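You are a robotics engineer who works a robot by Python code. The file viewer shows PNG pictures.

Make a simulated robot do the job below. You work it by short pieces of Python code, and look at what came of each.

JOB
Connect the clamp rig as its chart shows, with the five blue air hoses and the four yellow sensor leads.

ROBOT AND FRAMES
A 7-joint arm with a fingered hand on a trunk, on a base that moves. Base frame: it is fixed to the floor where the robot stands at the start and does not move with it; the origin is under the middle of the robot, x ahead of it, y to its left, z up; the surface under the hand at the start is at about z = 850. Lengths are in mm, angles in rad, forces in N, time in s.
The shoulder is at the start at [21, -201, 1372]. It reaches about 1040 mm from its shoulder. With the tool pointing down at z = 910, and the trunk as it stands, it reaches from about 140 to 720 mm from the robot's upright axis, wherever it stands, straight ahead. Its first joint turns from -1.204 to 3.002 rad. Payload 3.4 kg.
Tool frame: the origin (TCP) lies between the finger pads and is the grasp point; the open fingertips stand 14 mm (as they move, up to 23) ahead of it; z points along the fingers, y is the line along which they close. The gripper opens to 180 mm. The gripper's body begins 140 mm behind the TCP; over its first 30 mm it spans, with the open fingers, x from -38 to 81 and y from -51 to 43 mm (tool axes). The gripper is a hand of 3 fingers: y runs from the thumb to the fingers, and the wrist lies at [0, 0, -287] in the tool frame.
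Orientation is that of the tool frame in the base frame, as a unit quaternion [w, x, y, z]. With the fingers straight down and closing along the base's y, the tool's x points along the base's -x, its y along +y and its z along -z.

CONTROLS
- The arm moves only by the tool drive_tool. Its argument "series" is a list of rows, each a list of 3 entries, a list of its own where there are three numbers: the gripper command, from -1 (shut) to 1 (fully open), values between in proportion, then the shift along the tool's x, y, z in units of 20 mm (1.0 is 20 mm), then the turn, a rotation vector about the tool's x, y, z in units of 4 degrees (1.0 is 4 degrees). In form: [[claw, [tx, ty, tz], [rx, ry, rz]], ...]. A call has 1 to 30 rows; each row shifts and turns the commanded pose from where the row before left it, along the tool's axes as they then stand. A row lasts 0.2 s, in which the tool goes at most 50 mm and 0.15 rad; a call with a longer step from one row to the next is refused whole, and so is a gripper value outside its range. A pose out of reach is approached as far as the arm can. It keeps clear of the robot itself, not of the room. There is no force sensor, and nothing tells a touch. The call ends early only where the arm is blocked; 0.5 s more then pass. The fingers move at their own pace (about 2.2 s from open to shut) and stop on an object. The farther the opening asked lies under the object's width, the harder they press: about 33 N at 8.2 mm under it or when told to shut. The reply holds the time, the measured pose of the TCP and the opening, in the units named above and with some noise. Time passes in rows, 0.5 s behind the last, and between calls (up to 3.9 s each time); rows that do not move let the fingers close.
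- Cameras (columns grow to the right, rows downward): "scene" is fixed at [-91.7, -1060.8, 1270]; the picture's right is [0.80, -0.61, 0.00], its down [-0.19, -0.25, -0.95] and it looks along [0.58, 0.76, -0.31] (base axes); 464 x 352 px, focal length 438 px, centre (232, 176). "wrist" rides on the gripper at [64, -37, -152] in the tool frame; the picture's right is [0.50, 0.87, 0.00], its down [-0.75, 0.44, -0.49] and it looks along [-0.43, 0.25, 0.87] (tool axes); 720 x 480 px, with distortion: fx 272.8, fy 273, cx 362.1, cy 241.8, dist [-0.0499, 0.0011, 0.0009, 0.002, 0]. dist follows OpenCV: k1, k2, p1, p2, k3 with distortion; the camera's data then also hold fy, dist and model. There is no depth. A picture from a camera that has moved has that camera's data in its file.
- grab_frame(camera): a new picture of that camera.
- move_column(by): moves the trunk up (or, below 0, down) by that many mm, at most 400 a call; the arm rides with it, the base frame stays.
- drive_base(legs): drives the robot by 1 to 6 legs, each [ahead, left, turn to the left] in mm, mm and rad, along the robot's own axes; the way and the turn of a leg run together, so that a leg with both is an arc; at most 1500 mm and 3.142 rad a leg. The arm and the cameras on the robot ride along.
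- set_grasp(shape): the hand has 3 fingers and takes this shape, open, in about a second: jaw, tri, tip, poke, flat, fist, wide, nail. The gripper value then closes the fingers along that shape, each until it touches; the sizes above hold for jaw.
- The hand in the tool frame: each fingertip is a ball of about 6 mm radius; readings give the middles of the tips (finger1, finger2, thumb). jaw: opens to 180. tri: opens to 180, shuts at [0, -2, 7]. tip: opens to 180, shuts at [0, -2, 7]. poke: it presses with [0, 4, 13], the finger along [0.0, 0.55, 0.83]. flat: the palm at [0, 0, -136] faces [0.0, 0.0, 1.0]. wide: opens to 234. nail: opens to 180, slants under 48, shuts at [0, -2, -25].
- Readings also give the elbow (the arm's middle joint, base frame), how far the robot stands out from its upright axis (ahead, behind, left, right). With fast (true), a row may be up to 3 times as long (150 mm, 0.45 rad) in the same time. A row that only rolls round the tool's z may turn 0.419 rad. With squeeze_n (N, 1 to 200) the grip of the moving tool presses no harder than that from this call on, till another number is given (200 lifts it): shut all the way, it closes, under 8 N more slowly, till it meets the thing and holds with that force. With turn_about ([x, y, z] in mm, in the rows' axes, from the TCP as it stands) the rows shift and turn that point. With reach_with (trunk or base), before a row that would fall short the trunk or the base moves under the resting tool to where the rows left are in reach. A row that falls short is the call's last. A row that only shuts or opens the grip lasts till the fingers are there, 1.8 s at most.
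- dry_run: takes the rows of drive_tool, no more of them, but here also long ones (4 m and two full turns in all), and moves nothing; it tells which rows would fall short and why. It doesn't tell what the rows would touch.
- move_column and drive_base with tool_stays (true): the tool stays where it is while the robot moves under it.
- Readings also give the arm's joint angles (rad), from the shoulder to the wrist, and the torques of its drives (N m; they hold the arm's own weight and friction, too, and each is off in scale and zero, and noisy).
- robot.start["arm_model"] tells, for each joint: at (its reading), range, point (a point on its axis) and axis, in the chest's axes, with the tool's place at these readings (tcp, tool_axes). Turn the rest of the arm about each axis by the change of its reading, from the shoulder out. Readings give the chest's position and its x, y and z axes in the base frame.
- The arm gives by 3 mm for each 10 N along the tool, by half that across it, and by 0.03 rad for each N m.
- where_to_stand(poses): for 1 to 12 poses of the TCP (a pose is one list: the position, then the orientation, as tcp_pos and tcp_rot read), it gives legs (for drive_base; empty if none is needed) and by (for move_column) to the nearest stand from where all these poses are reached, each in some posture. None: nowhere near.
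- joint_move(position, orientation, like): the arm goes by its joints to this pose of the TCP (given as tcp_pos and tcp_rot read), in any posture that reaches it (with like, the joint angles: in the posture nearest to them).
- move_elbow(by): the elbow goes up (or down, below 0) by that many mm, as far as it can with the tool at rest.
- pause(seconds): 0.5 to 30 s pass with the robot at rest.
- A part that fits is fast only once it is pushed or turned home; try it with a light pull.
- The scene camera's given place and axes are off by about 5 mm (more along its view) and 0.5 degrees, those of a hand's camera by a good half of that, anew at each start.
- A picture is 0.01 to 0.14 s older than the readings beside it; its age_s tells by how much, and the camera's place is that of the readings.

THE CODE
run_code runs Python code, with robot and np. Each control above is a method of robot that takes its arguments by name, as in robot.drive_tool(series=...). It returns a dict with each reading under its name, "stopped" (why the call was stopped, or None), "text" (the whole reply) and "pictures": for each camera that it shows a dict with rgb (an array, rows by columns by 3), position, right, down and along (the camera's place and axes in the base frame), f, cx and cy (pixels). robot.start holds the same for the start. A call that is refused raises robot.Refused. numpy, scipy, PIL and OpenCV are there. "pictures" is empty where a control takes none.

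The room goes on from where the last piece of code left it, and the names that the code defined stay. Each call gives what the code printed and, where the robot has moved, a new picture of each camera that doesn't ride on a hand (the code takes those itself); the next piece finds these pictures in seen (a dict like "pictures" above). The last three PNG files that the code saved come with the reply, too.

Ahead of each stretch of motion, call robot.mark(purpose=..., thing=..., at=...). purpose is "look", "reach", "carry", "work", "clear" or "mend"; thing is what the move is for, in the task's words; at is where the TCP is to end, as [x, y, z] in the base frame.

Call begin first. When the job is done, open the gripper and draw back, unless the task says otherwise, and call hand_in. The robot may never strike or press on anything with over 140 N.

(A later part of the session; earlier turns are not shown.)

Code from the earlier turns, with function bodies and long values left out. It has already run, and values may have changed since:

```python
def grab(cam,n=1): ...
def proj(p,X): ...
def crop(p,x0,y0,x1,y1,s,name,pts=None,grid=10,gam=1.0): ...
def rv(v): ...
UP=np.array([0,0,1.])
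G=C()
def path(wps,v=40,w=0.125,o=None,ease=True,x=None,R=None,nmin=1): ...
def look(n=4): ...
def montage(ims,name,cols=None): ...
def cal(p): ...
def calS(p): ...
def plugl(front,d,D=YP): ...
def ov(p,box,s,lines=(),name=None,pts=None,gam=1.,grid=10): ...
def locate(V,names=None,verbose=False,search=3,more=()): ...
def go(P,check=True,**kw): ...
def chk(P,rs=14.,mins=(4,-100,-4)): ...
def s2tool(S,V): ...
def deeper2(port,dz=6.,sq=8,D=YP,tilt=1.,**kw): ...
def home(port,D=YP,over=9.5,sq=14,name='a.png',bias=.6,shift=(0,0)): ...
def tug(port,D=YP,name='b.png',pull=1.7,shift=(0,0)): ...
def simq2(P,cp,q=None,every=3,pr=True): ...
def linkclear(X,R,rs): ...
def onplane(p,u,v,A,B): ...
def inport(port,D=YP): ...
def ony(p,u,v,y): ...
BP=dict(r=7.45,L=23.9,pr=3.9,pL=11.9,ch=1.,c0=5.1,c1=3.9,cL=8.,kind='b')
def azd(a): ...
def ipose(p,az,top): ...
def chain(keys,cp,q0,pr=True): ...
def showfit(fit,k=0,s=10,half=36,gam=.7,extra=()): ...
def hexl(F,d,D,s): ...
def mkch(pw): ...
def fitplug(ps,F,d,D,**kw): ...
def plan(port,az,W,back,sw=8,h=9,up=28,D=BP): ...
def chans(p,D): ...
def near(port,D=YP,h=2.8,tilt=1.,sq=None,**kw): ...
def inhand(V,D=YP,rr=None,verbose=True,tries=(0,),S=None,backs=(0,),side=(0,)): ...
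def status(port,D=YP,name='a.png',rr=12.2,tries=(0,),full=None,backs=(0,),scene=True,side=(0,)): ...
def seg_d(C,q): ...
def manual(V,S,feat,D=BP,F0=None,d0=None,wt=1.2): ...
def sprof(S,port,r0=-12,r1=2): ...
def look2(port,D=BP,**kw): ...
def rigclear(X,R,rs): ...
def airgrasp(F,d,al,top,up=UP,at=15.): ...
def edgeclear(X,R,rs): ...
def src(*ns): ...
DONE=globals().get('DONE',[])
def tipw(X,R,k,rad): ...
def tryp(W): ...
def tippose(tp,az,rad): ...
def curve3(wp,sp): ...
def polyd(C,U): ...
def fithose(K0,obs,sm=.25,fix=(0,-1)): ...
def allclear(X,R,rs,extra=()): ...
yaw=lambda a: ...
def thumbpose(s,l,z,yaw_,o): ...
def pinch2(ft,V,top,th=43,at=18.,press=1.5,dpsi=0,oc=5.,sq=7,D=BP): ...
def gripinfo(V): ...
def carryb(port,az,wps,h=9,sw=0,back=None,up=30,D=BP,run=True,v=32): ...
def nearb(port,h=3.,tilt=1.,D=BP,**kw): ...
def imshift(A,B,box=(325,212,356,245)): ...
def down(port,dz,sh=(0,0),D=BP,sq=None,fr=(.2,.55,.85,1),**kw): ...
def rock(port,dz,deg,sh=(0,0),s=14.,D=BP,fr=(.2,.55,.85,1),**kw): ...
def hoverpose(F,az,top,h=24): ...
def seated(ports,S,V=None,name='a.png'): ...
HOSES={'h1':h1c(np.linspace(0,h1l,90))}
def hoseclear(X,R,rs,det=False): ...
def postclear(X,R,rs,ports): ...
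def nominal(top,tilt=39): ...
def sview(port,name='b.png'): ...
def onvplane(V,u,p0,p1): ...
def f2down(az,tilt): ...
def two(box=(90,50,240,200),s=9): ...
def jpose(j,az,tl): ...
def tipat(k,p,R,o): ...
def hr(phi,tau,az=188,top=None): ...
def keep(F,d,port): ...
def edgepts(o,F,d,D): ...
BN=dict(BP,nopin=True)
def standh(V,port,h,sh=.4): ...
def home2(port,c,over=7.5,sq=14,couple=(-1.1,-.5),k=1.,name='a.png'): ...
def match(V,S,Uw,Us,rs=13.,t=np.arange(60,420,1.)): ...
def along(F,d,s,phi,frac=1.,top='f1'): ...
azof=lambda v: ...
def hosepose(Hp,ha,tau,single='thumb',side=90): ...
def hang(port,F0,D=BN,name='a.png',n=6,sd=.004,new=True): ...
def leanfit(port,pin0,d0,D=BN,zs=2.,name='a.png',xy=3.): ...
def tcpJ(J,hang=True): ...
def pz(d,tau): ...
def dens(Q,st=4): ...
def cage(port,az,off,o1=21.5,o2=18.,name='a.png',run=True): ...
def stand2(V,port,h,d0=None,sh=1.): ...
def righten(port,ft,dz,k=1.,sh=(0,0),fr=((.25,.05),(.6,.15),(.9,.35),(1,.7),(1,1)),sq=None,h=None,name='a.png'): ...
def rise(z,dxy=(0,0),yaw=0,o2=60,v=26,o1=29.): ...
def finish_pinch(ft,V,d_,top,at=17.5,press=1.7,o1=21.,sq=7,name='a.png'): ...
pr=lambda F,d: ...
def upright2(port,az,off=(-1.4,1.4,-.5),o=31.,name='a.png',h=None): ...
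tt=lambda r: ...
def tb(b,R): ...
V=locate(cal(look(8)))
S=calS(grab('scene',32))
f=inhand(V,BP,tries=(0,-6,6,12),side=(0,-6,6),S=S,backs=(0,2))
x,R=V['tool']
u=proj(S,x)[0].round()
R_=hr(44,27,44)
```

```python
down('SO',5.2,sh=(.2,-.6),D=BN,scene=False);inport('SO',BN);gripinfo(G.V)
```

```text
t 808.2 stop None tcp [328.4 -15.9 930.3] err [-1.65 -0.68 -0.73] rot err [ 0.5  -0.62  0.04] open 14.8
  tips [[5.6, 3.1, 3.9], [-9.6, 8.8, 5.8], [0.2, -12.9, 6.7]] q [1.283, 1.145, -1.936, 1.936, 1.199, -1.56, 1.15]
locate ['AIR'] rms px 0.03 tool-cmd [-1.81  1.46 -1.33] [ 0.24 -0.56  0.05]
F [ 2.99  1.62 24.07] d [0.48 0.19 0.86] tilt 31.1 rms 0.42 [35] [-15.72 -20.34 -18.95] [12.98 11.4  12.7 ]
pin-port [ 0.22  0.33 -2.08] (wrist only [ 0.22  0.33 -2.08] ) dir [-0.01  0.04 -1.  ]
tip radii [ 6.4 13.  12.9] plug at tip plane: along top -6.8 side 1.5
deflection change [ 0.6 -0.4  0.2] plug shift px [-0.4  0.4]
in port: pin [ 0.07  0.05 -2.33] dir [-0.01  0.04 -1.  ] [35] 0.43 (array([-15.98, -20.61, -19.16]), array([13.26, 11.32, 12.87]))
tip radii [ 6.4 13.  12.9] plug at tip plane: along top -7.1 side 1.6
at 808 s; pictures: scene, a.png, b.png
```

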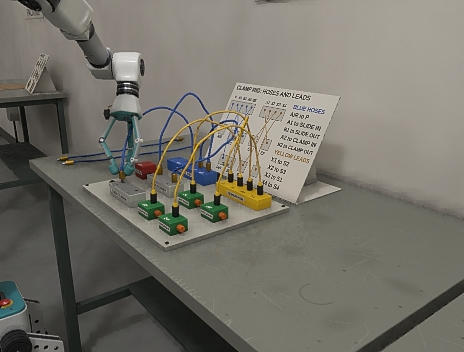

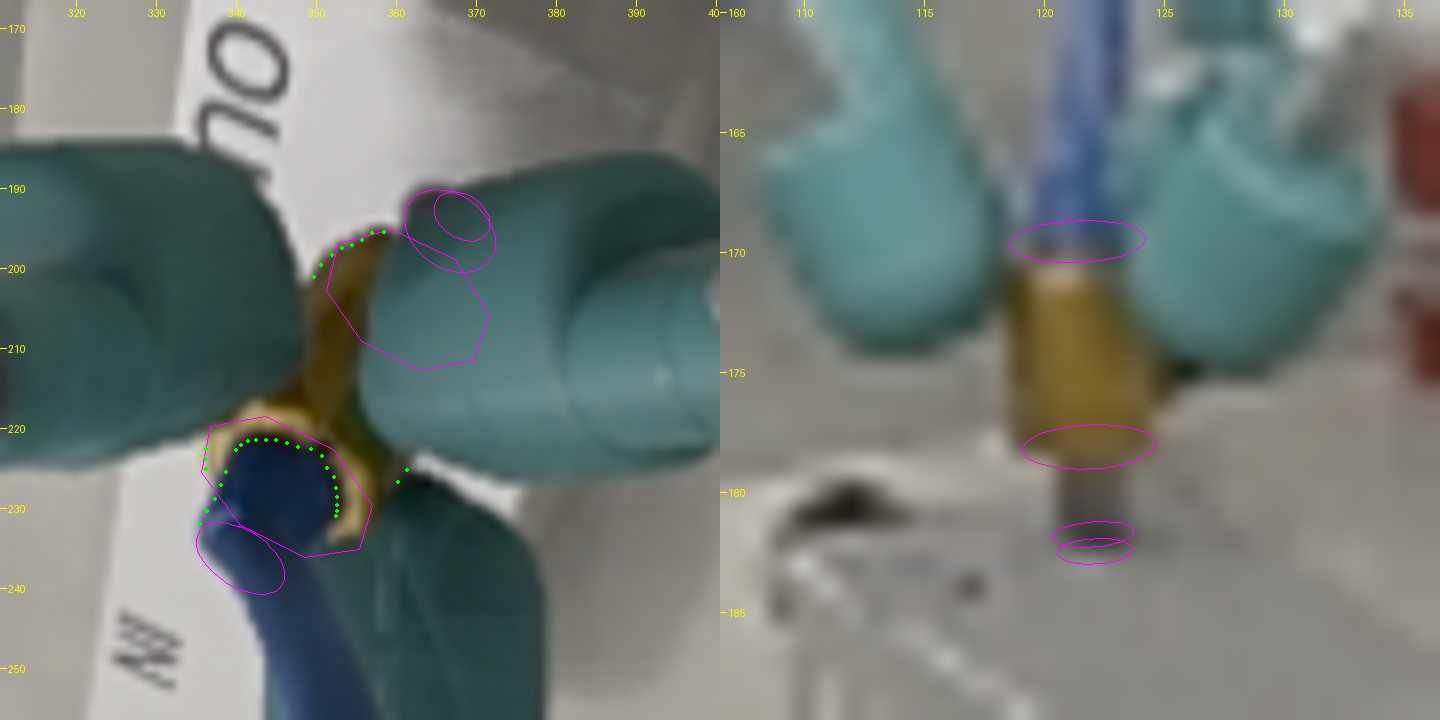

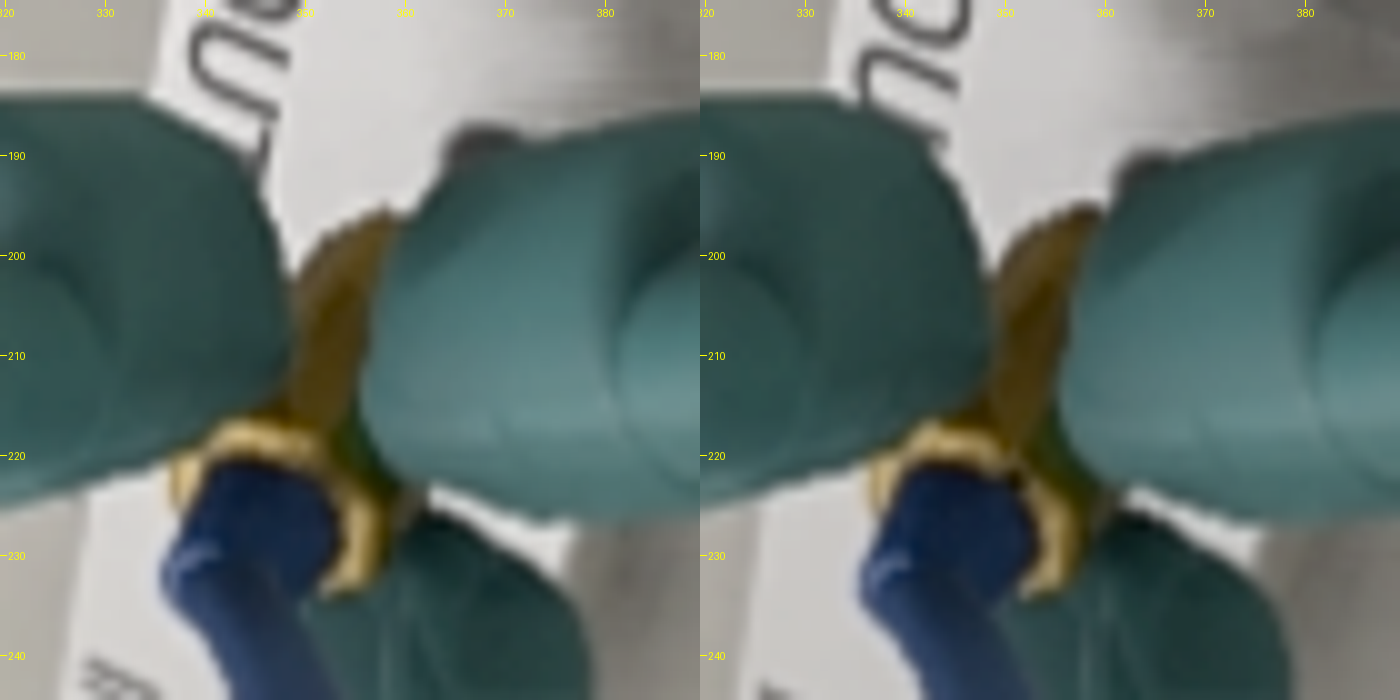

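```python
rock('SO',2.6,1.,sh=(.5,0),D=BN,scene=False);inport('SO',BN);gripinfo(G.V)
```

```text
t 809.4 stop None tcp [329.6 -13.2 925.9] err [-0.85  2.15 -2.7 ] rot err [ 0.25 -0.48  0.07] open 13.9
  tips [[5.3, 1.1, 3.7], [-8.7, 8.5, 7.1], [0.2, -12.9, 6.7]] q [1.278, 1.152, -1.932, 1.934, 1.197, -1.545, 1.145]
locate ['AIR'] rms px 0.02 tool-cmd [-1.67  1.81 -0.97] [ 0.28 -0.33  0.08]
F [ 2.09  1.   23.85] d [0.48 0.18 0.86] tilt 30.7 rms 0.43 [32] [-15.77 -18.24 -18.1 ] [12.94 10.97 12.77]
pin-port [ 0.19  0.5  -3.57] (wrist only [ 0.19  0.5  -3.57] ) dir [-0.02  0.05 -1.  ]
tip radii [ 5.4 12.2 12.9] plug at tip plane: along top -7.5 side 1.5
deflection change [0.1 0.3 0.4] plug shift px [-1.2  1.1]
in port: pin [ 0.03  0.16 -3.85] dir [-0.02  0.05 -1.  ] [32] 0.43 (array([-16.05, -18.53, -18.35]), array([13.28, 10.91, 12.97]))
tip radii [ 5.4 12.2 12.9] plug at tip plane: along top -7.9 side 1.7
at 809 s; pictures: scene, a.png, b.png
```

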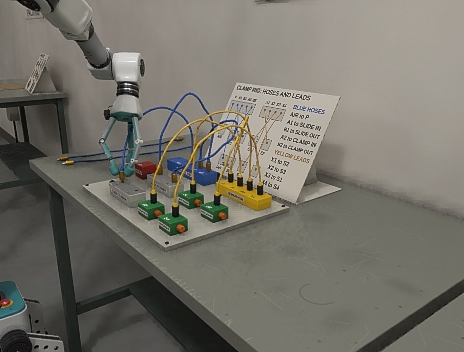

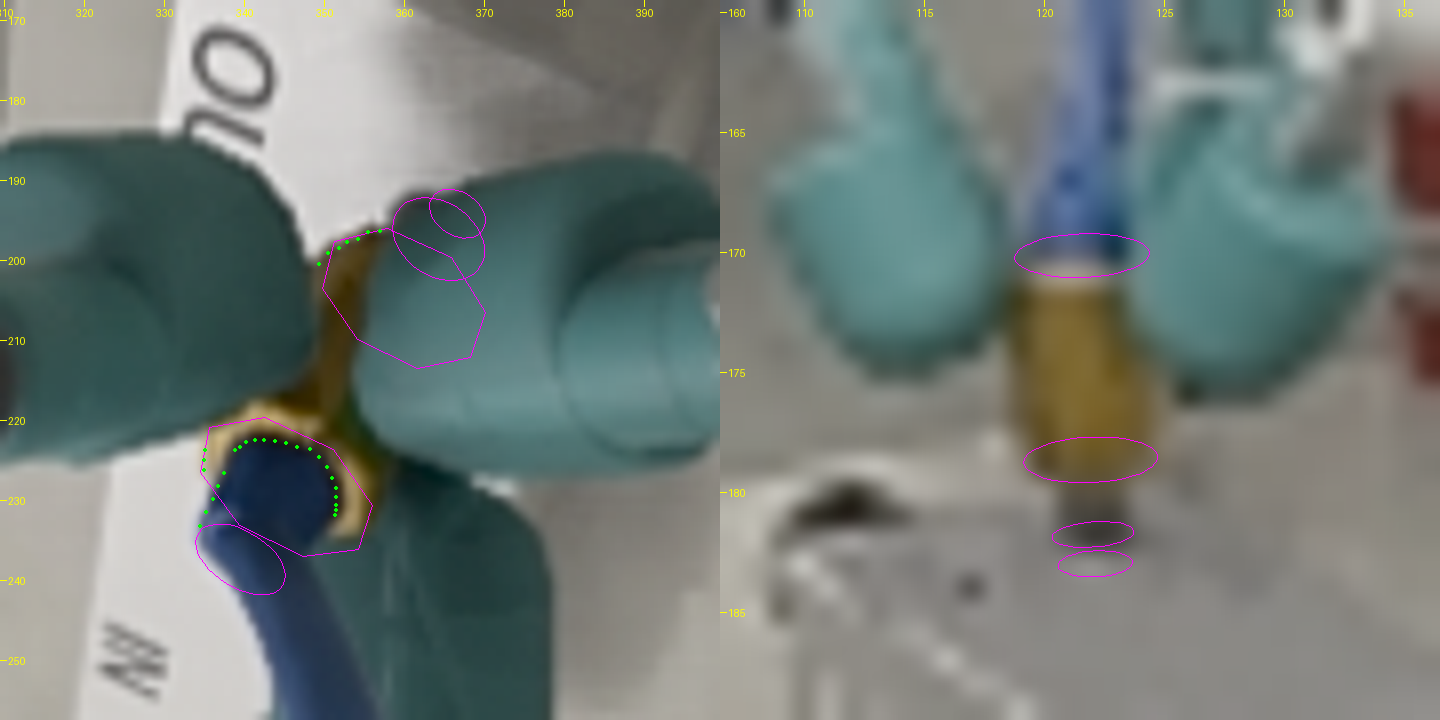

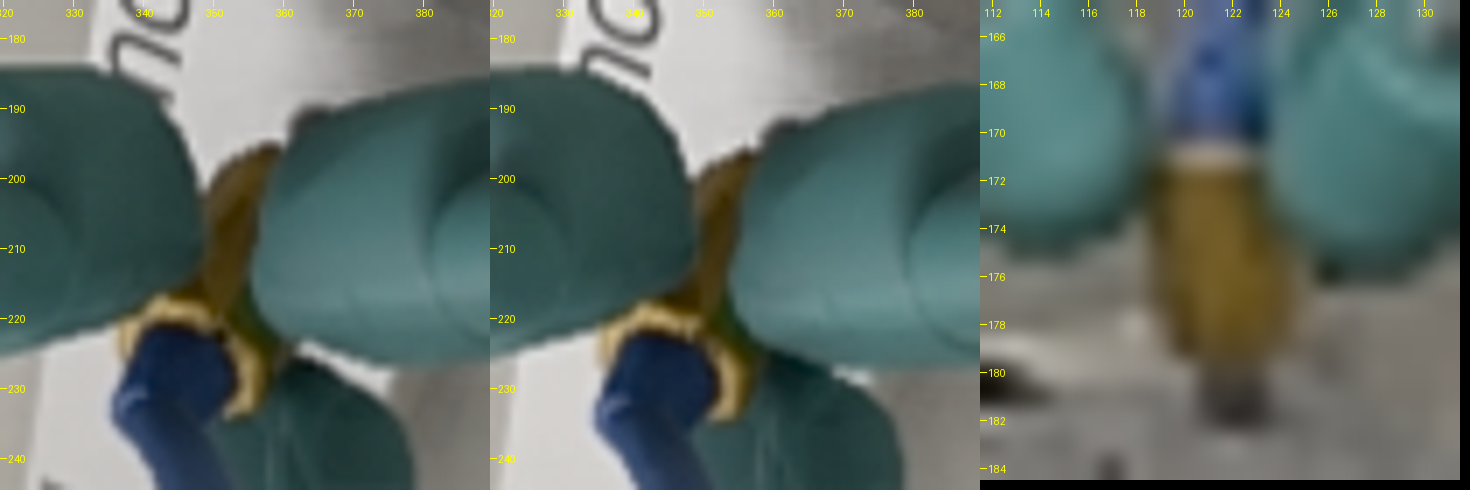

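```python
down('SO',1.2,sh=(-.2,-.2),D=BN,scene=False,fr=(.4,.85,1));inport('SO',BN);gripinfo(G.V);sview('SO')
```

```text
t 810.2 stop None tcp [330.3 -14.9 926.8] err [ 0.05  0.65 -0.6 ] rot err [ 0.26 -0.51 -0.  ] open 13.5
  tips [[3.8, 2.5, 4.1], [-8.7, 8.5, 7.1], [0.7, -11.5, 6.0]] q [1.278, 1.152, -1.932, 1.932, 1.196, -1.543, 1.141]
locate ['AIR'] rms px 0.03 tool-cmd [-0.83  1.42 -0.45] [ 0.13 -0.43  0.07]
F [ 1.78  0.51 24.24] d [0.5  0.15 0.85] tilt 31.5 rms 0.3 [30] [-15.86 -18.64 -17.91] [12.73 10.94 12.54]
pin-port [ 0.05 -0.13 -4.32] (wrist only [ 0.05 -0.13 -4.32] ) dir [-0.03  0.08 -1.  ]
tip radii [ 4.5 12.2 11.5] plug at tip plane: along top -8.5 side 2.0
deflection change [ 0.8 -0.4  0.5] plug shift px [-0.5  0.8]
in port: pin [ 0.04  0.17 -3.97] dir [-0.04  0.08 -1.  ] [30] 0.3 (array([-15.59, -18.35, -17.59]), array([12.36, 10.99, 12.25]))
tip radii [ 4.5 12.2 11.5] plug at tip plane: along top -8.1 side 1.7
at 810 s; pictures: scene, a.png, b.png
```

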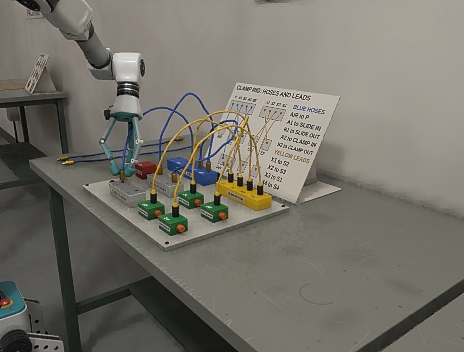

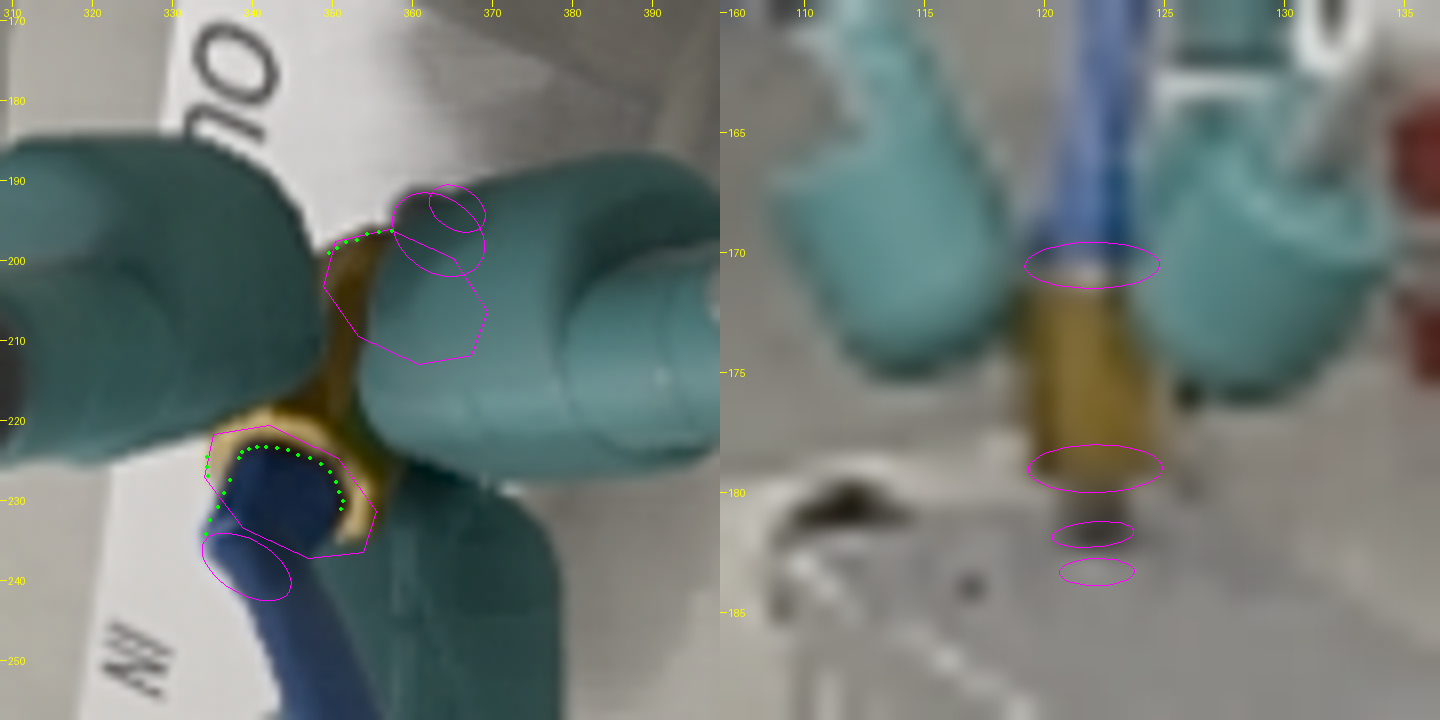

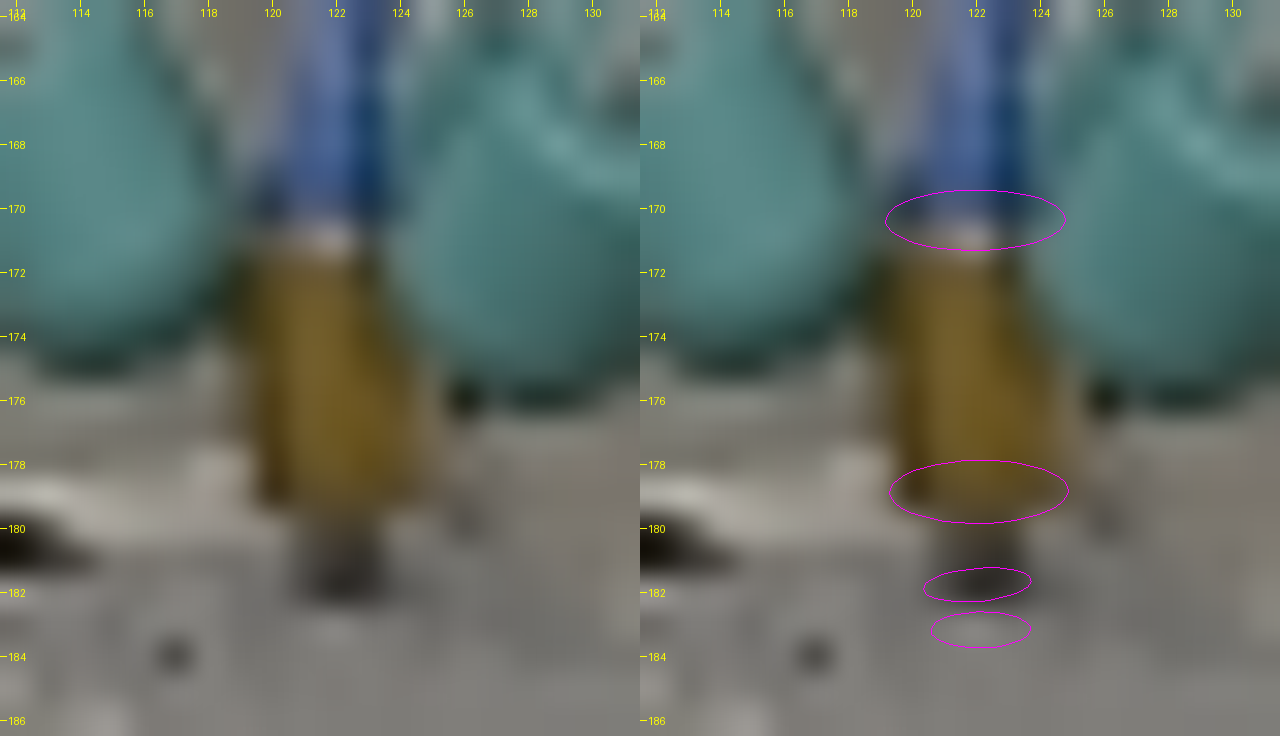

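```python
ft,c=upright2('SO',58)
```

```text
rows 6 min clearance chart/rig/table [263.2    8.68  55.18] [0 0 0]
every row is in reach
t 812.0 stop None tcp [324.7 -23.  927.8] err [ 0.7  -0.84 -1.93] rot err [ 0.4  -0.62  0.22] open 31.4
  tips [[19.1, 11.2, 7.1], [-19.1, 10.9, 6.6], [-0.4, -22.3, 8.0]] q [1.241, 1.517, -1.878, 2.072, 1.21, -1.033, 0.698]
locate ['SI', 'A1', 'P', 'AIR'] rms px 0.19 tool-cmd [-1.5   0.58 -1.51] [ 0.24 -0.7   0.06]
F [-0.42 -0.79  7.36] d [ 0.05  0.1  -0.99] [72] 0.3 | at tip plane: from port [-1.22 -2.44] from hand axis [-1.21 -1.65] tips [22.1 22.  22.3]
at 812 s; pictures: scene, a.png
```

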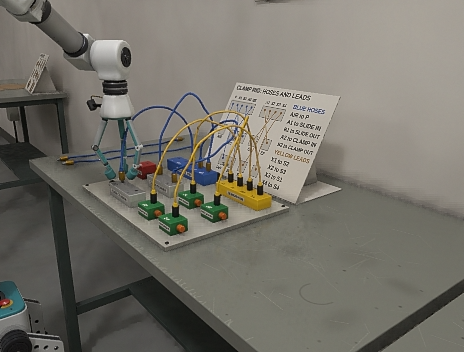

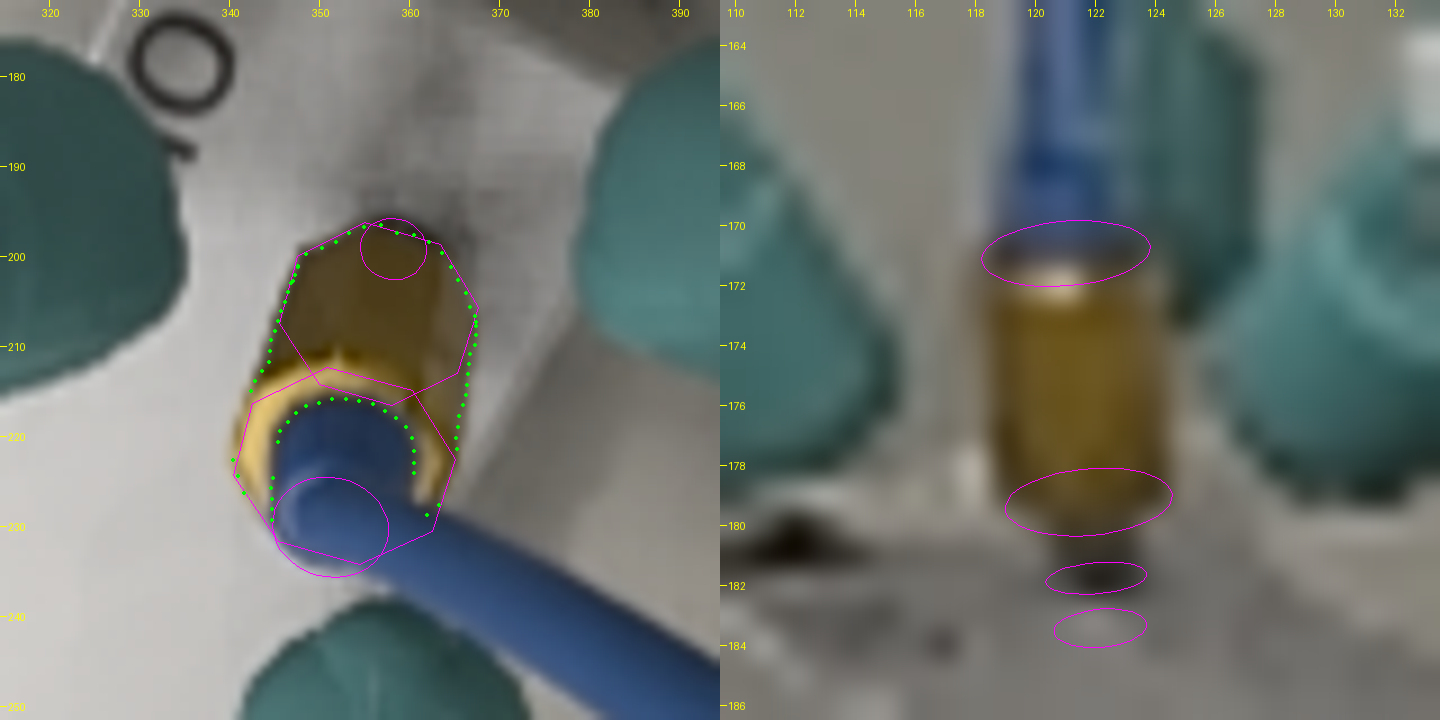

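```python
G.proud=7.7
V=home2('SO',c,couple=(-1.4,-1.0))
```

```text
t 814.6 stop None tcp [321.4 -22.6 917.4] err [-1.22 -0.23  2.87] rot err [ 0.24 -0.86  0.06] open 9.7
  tips [[10.1, 8.3, 6.7], [-10.3, 4.4, 6.8], [0.1, -7.6, 5.9]] q [1.218, 1.504, -1.885, 2.053, 1.192, -1.004, 0.705]
locate ['SI', 'A1', 'P', 'AIR'] rms px 0.17 tool-cmd [-1.74  0.9   3.12] [ 0.18 -0.9   0.08]
tcp-port [-1.64 -0.69 20.65] hand sank 10.6 (was proud 7.7), force about 15 N | fit [ 0.01 -0.1  -0.03] [-0.07  0.01 -1.  ]
[[ 10.1   8.3   6.7]
 [-10.3   4.4   6.8]
 [  0.1  -7.6   5.9]] [13.1 11.2  7.6]
at 815 s; pictures: scene, a.png
```

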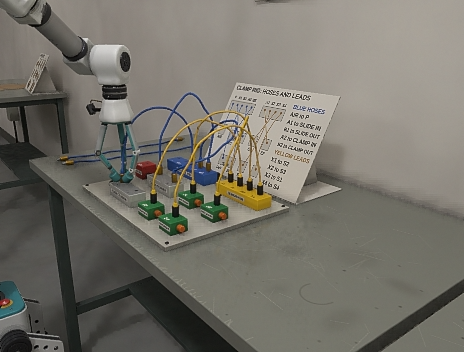

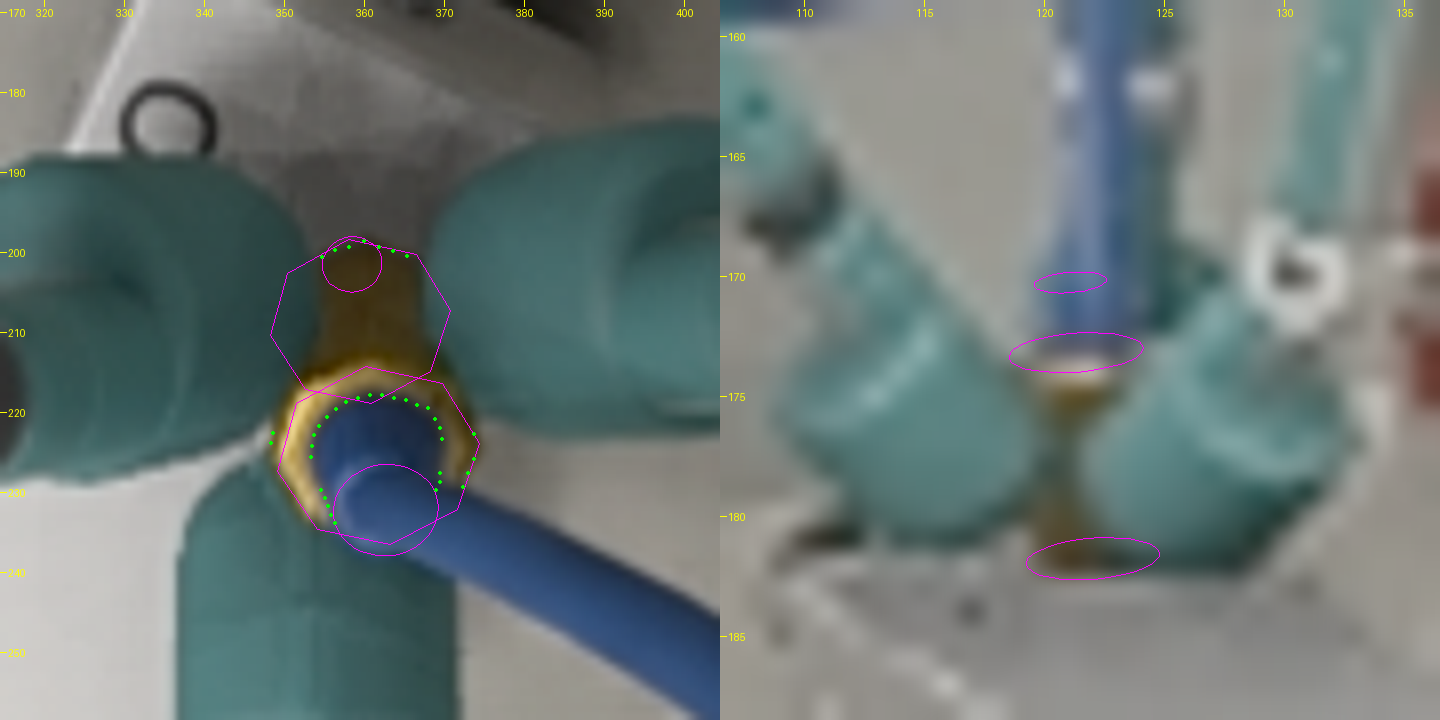

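```python
tug('SO',BN,pull=2,shift=(.2,0))
```

```text
t 816.0 stop None tcp [322.2 -22.9 918.6] err [-0.62 -0.53 -3.79] rot err [ 0.48 -0.78  0.05] open 9.1
  tips [[9.8, 8.4, 8.0], [-10.3, 4.4, 6.8], [0.1, -7.6, 5.9]] q [1.22, 1.51, -1.88, 2.066, 1.194, -1.014, 0.71]
locate ['SI', 'A1', 'P', 'AIR'] rms px 0.20 tool-cmd [-2.33  1.07 -3.03] [ 0.4  -0.61  0.09]
tcp-port [-2.02 -0.52 22.36] hand sank 8.9 (was proud 7.7), force about -5 N | fit [-0.01 -0.1   0.14] [-0.06  0.01 -1.  ]
rose by 1.7 under the pull
at 816 s; pictures: scene, b.png
```

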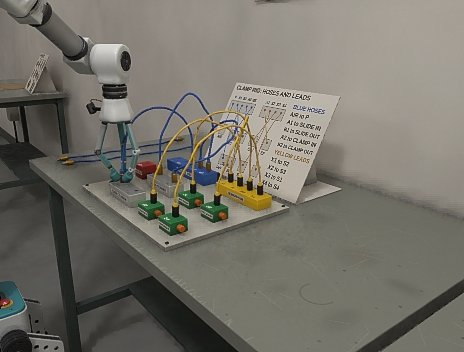

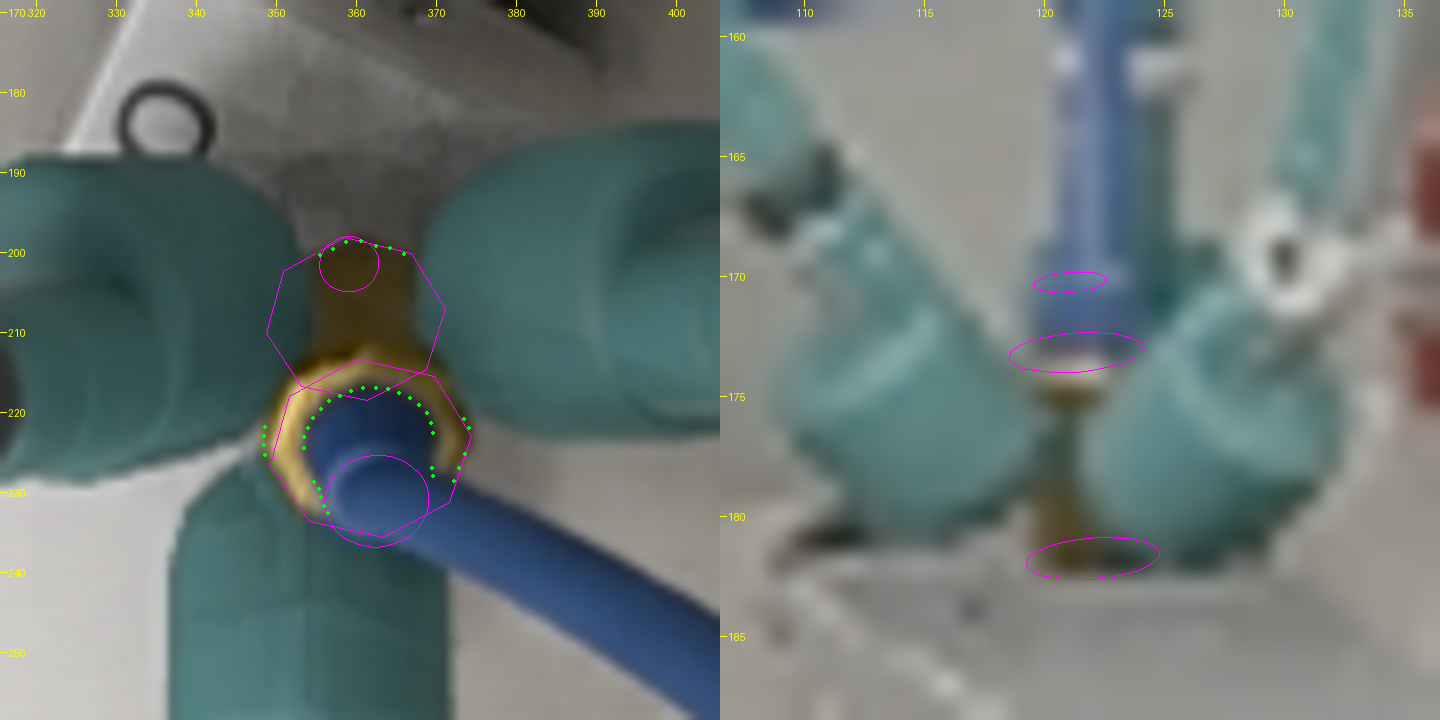

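```python
DONE.append('SO')
V,S=two((90,80,240,200),9);V=locate(V)
```

```text
locate ['SI', 'A1', 'P', 'AIR'] rms px 0.20 tool-cmd [-2.32  1.07 -3.03] [ 0.4  -0.61  0.09]
at 816 s; pictures: a.png, b.png
```

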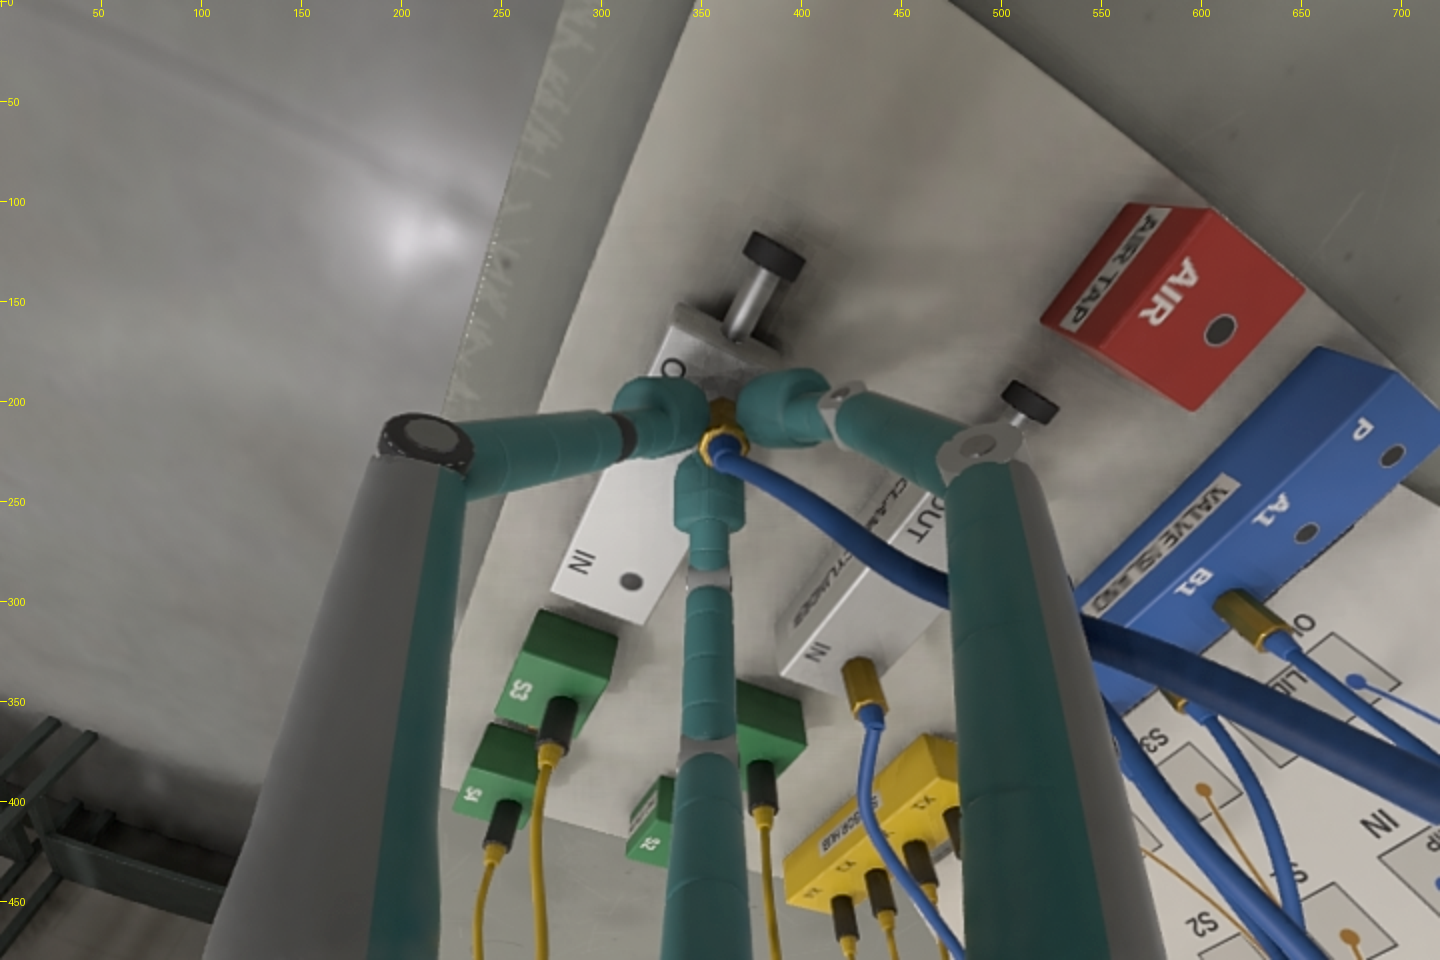

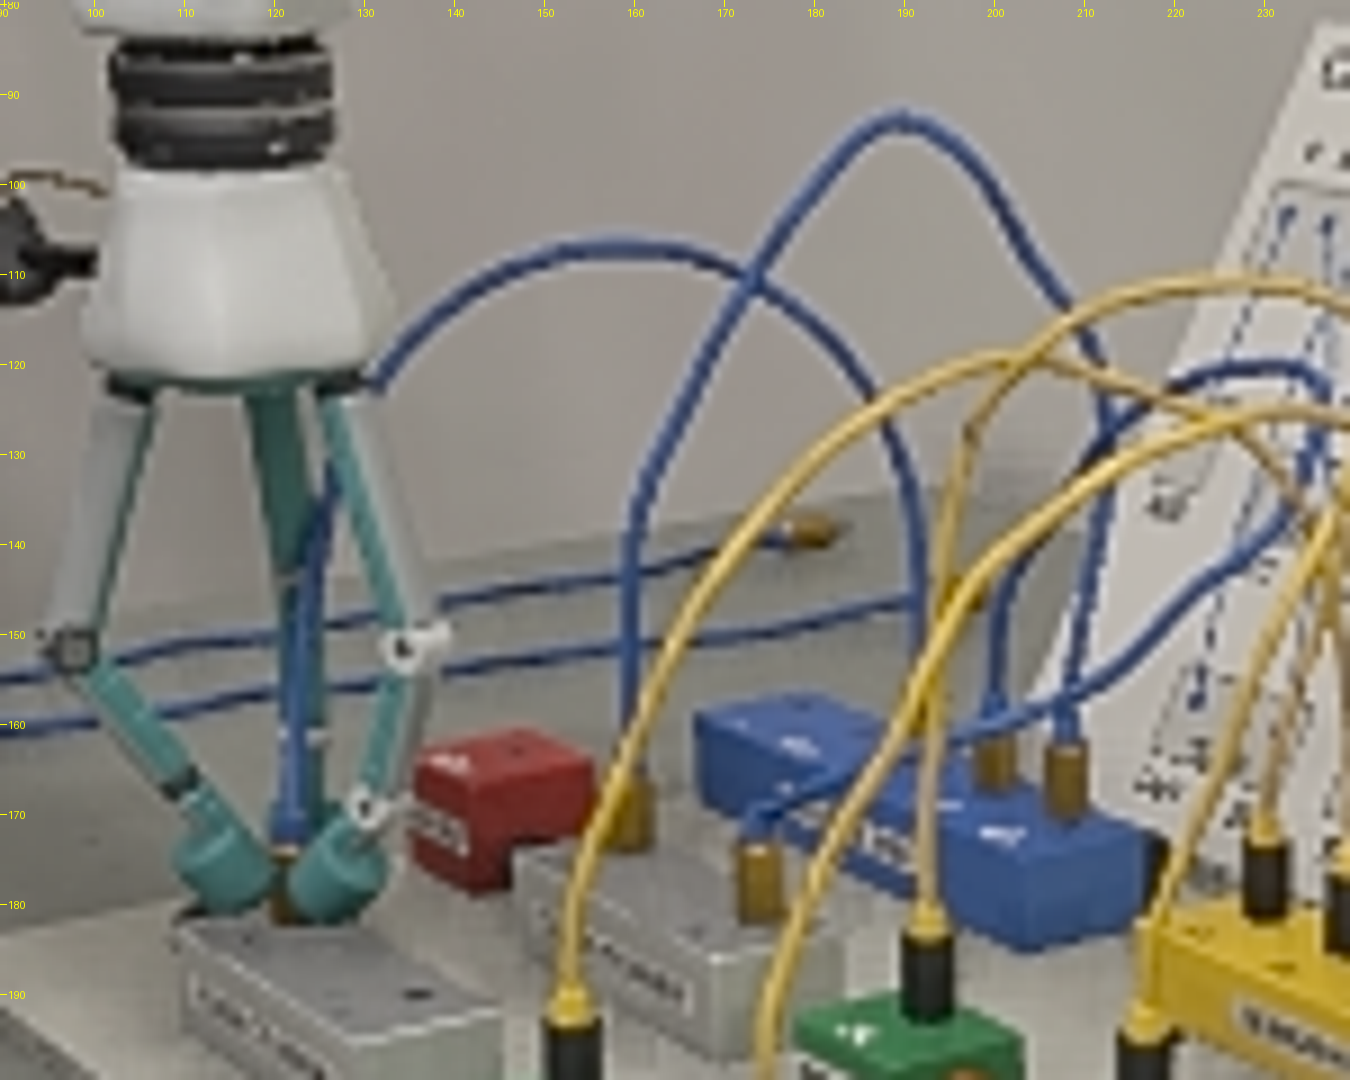

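```python
sp=[(121.7,168),(122.3,155),(124,141),(127,130),(131,122),(138,114),(148,108.8),(158,107),(168,108.6),(178,114),(186,122),(190,132),(191.5,143),(191.7,155)]
match(V,S,[(385,240),(410,258),(440,281),(470,296),(550,322),(600,342),(660,372),(715,394),(670,345),(715,375)],sp,10.,t=np.arange(50,420,1.))
```

```text
(385, 240) [([331.0, -11.0, 950.0], 13.2)]
(410, 258) [([338.0, -4.0, 972.0], 12.8)]
(440, 281) [([344.0, 2.0, 990.0], 10.7)]
(470, 296) [([349.0, 7.0, 1001.0], 2.5)]
(550, 322) [([361.0, 18.0, 1017.0], 5.7)]
(600, 342) [([367.0, 23.0, 1026.0], 13.9)]
(660, 372) [([376.0, 27.0, 1034.0], 24.7), ([549.0, -4.0, 963.0], 192.5)]
(715, 394) [([382.0, 31.0, 1041.0], 33.3), ([554.0, 9.0, 987.0], 194.7)]
(670, 345) [([376.0, 33.0, 1031.0], 26.5), ([558.0, 12.0, 948.0], 202.4)]
(715, 375) [([382.0, 34.0, 1038.0], 34.1), ([559.0, 17.0, 977.0], 199.6)]
at 816 s; pictures: none, as the robot has not moved
```

```python
HOSES['h3']=dens([(322.5,-21,929),(331,-11,950),(344,2,990),(361,18,1017),(382,31,1041),(420,45,1060),(460,50,1064),(500,44,1052),(540,30,1020),(559,17,977),(558,9,929)])
R0=G.R.copy();X0=G.x+[0,0,-1.5];Rz=lambda a:rv(UP*np.radians(a))@R0
P=[(X0,R0,31.)]+path([(X0+[-1,-1,30],Rz(16)),((312,-30,985),Rz(30)),((293,-22,1040),Rz(40))],v=22,w=.11,o=[31,34,34],x=X0)
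P=[(a,b,max(c,31.)) for a,b,c in P]
for x,R,o in P: print(x.round(),hoseclear(x,R,o/2+6)['h3'])
if chk(P,21):
    robot.mark(purpose='clear',thing=G.thing,at=P[-1][0].tolist())
    go(P,squeeze_n=4);V,S=two((90,70,240,200),9);V=locate(V)
```

```text
[323. -22. 921.] [-2, 18, 17, 36, 78]
[323. -22. 926.] [2, 16, 15, 40, 83]
[323. -23. 936.] [8, 14, 13, 50, 94]
[322. -23. 948.] [2, 16, 17, 61, 106]
[320. -25. 961.] [1, 20, 26, 74, 119]
[315. -29. 975.] [9, 26, 40, 89, 136]
[310. -30. 991.] [21, 31, 52, 105, 154]
[ 304.  -28. 1009.] [34, 37, 62, 122, 173]
[ 297.  -25. 1029.] [50, 46, 74, 140, 193]
[ 293.  -22. 1040.] [59, 52, 81, 151, 204]
rows 10 min clearance chart/rig/table [297.03  10.28  56.78] [0 0 0]
every row is in reach
t 819.4 stop None tcp [ 288.9  -21.8 1035.6] err [-4.1  0.2 -4.4] rot err [ 0.28 -0.85  0.05] open 34.6
  tips [[20.4, 11.3, 7.2], [-20.0, 12.2, 7.1], [0.3, -22.8, 6.9]] q [1.304, 1.723, -1.682, 2.299, 1.33, -1.267, -0.042]
locate ['A1', 'AIR'] rms px 0.11 tool-cmd [-5.42  0.41 -2.38] [ 0.21 -0.8  -0.02]
at 820 s; pictures: scene, a.png, b.png
```

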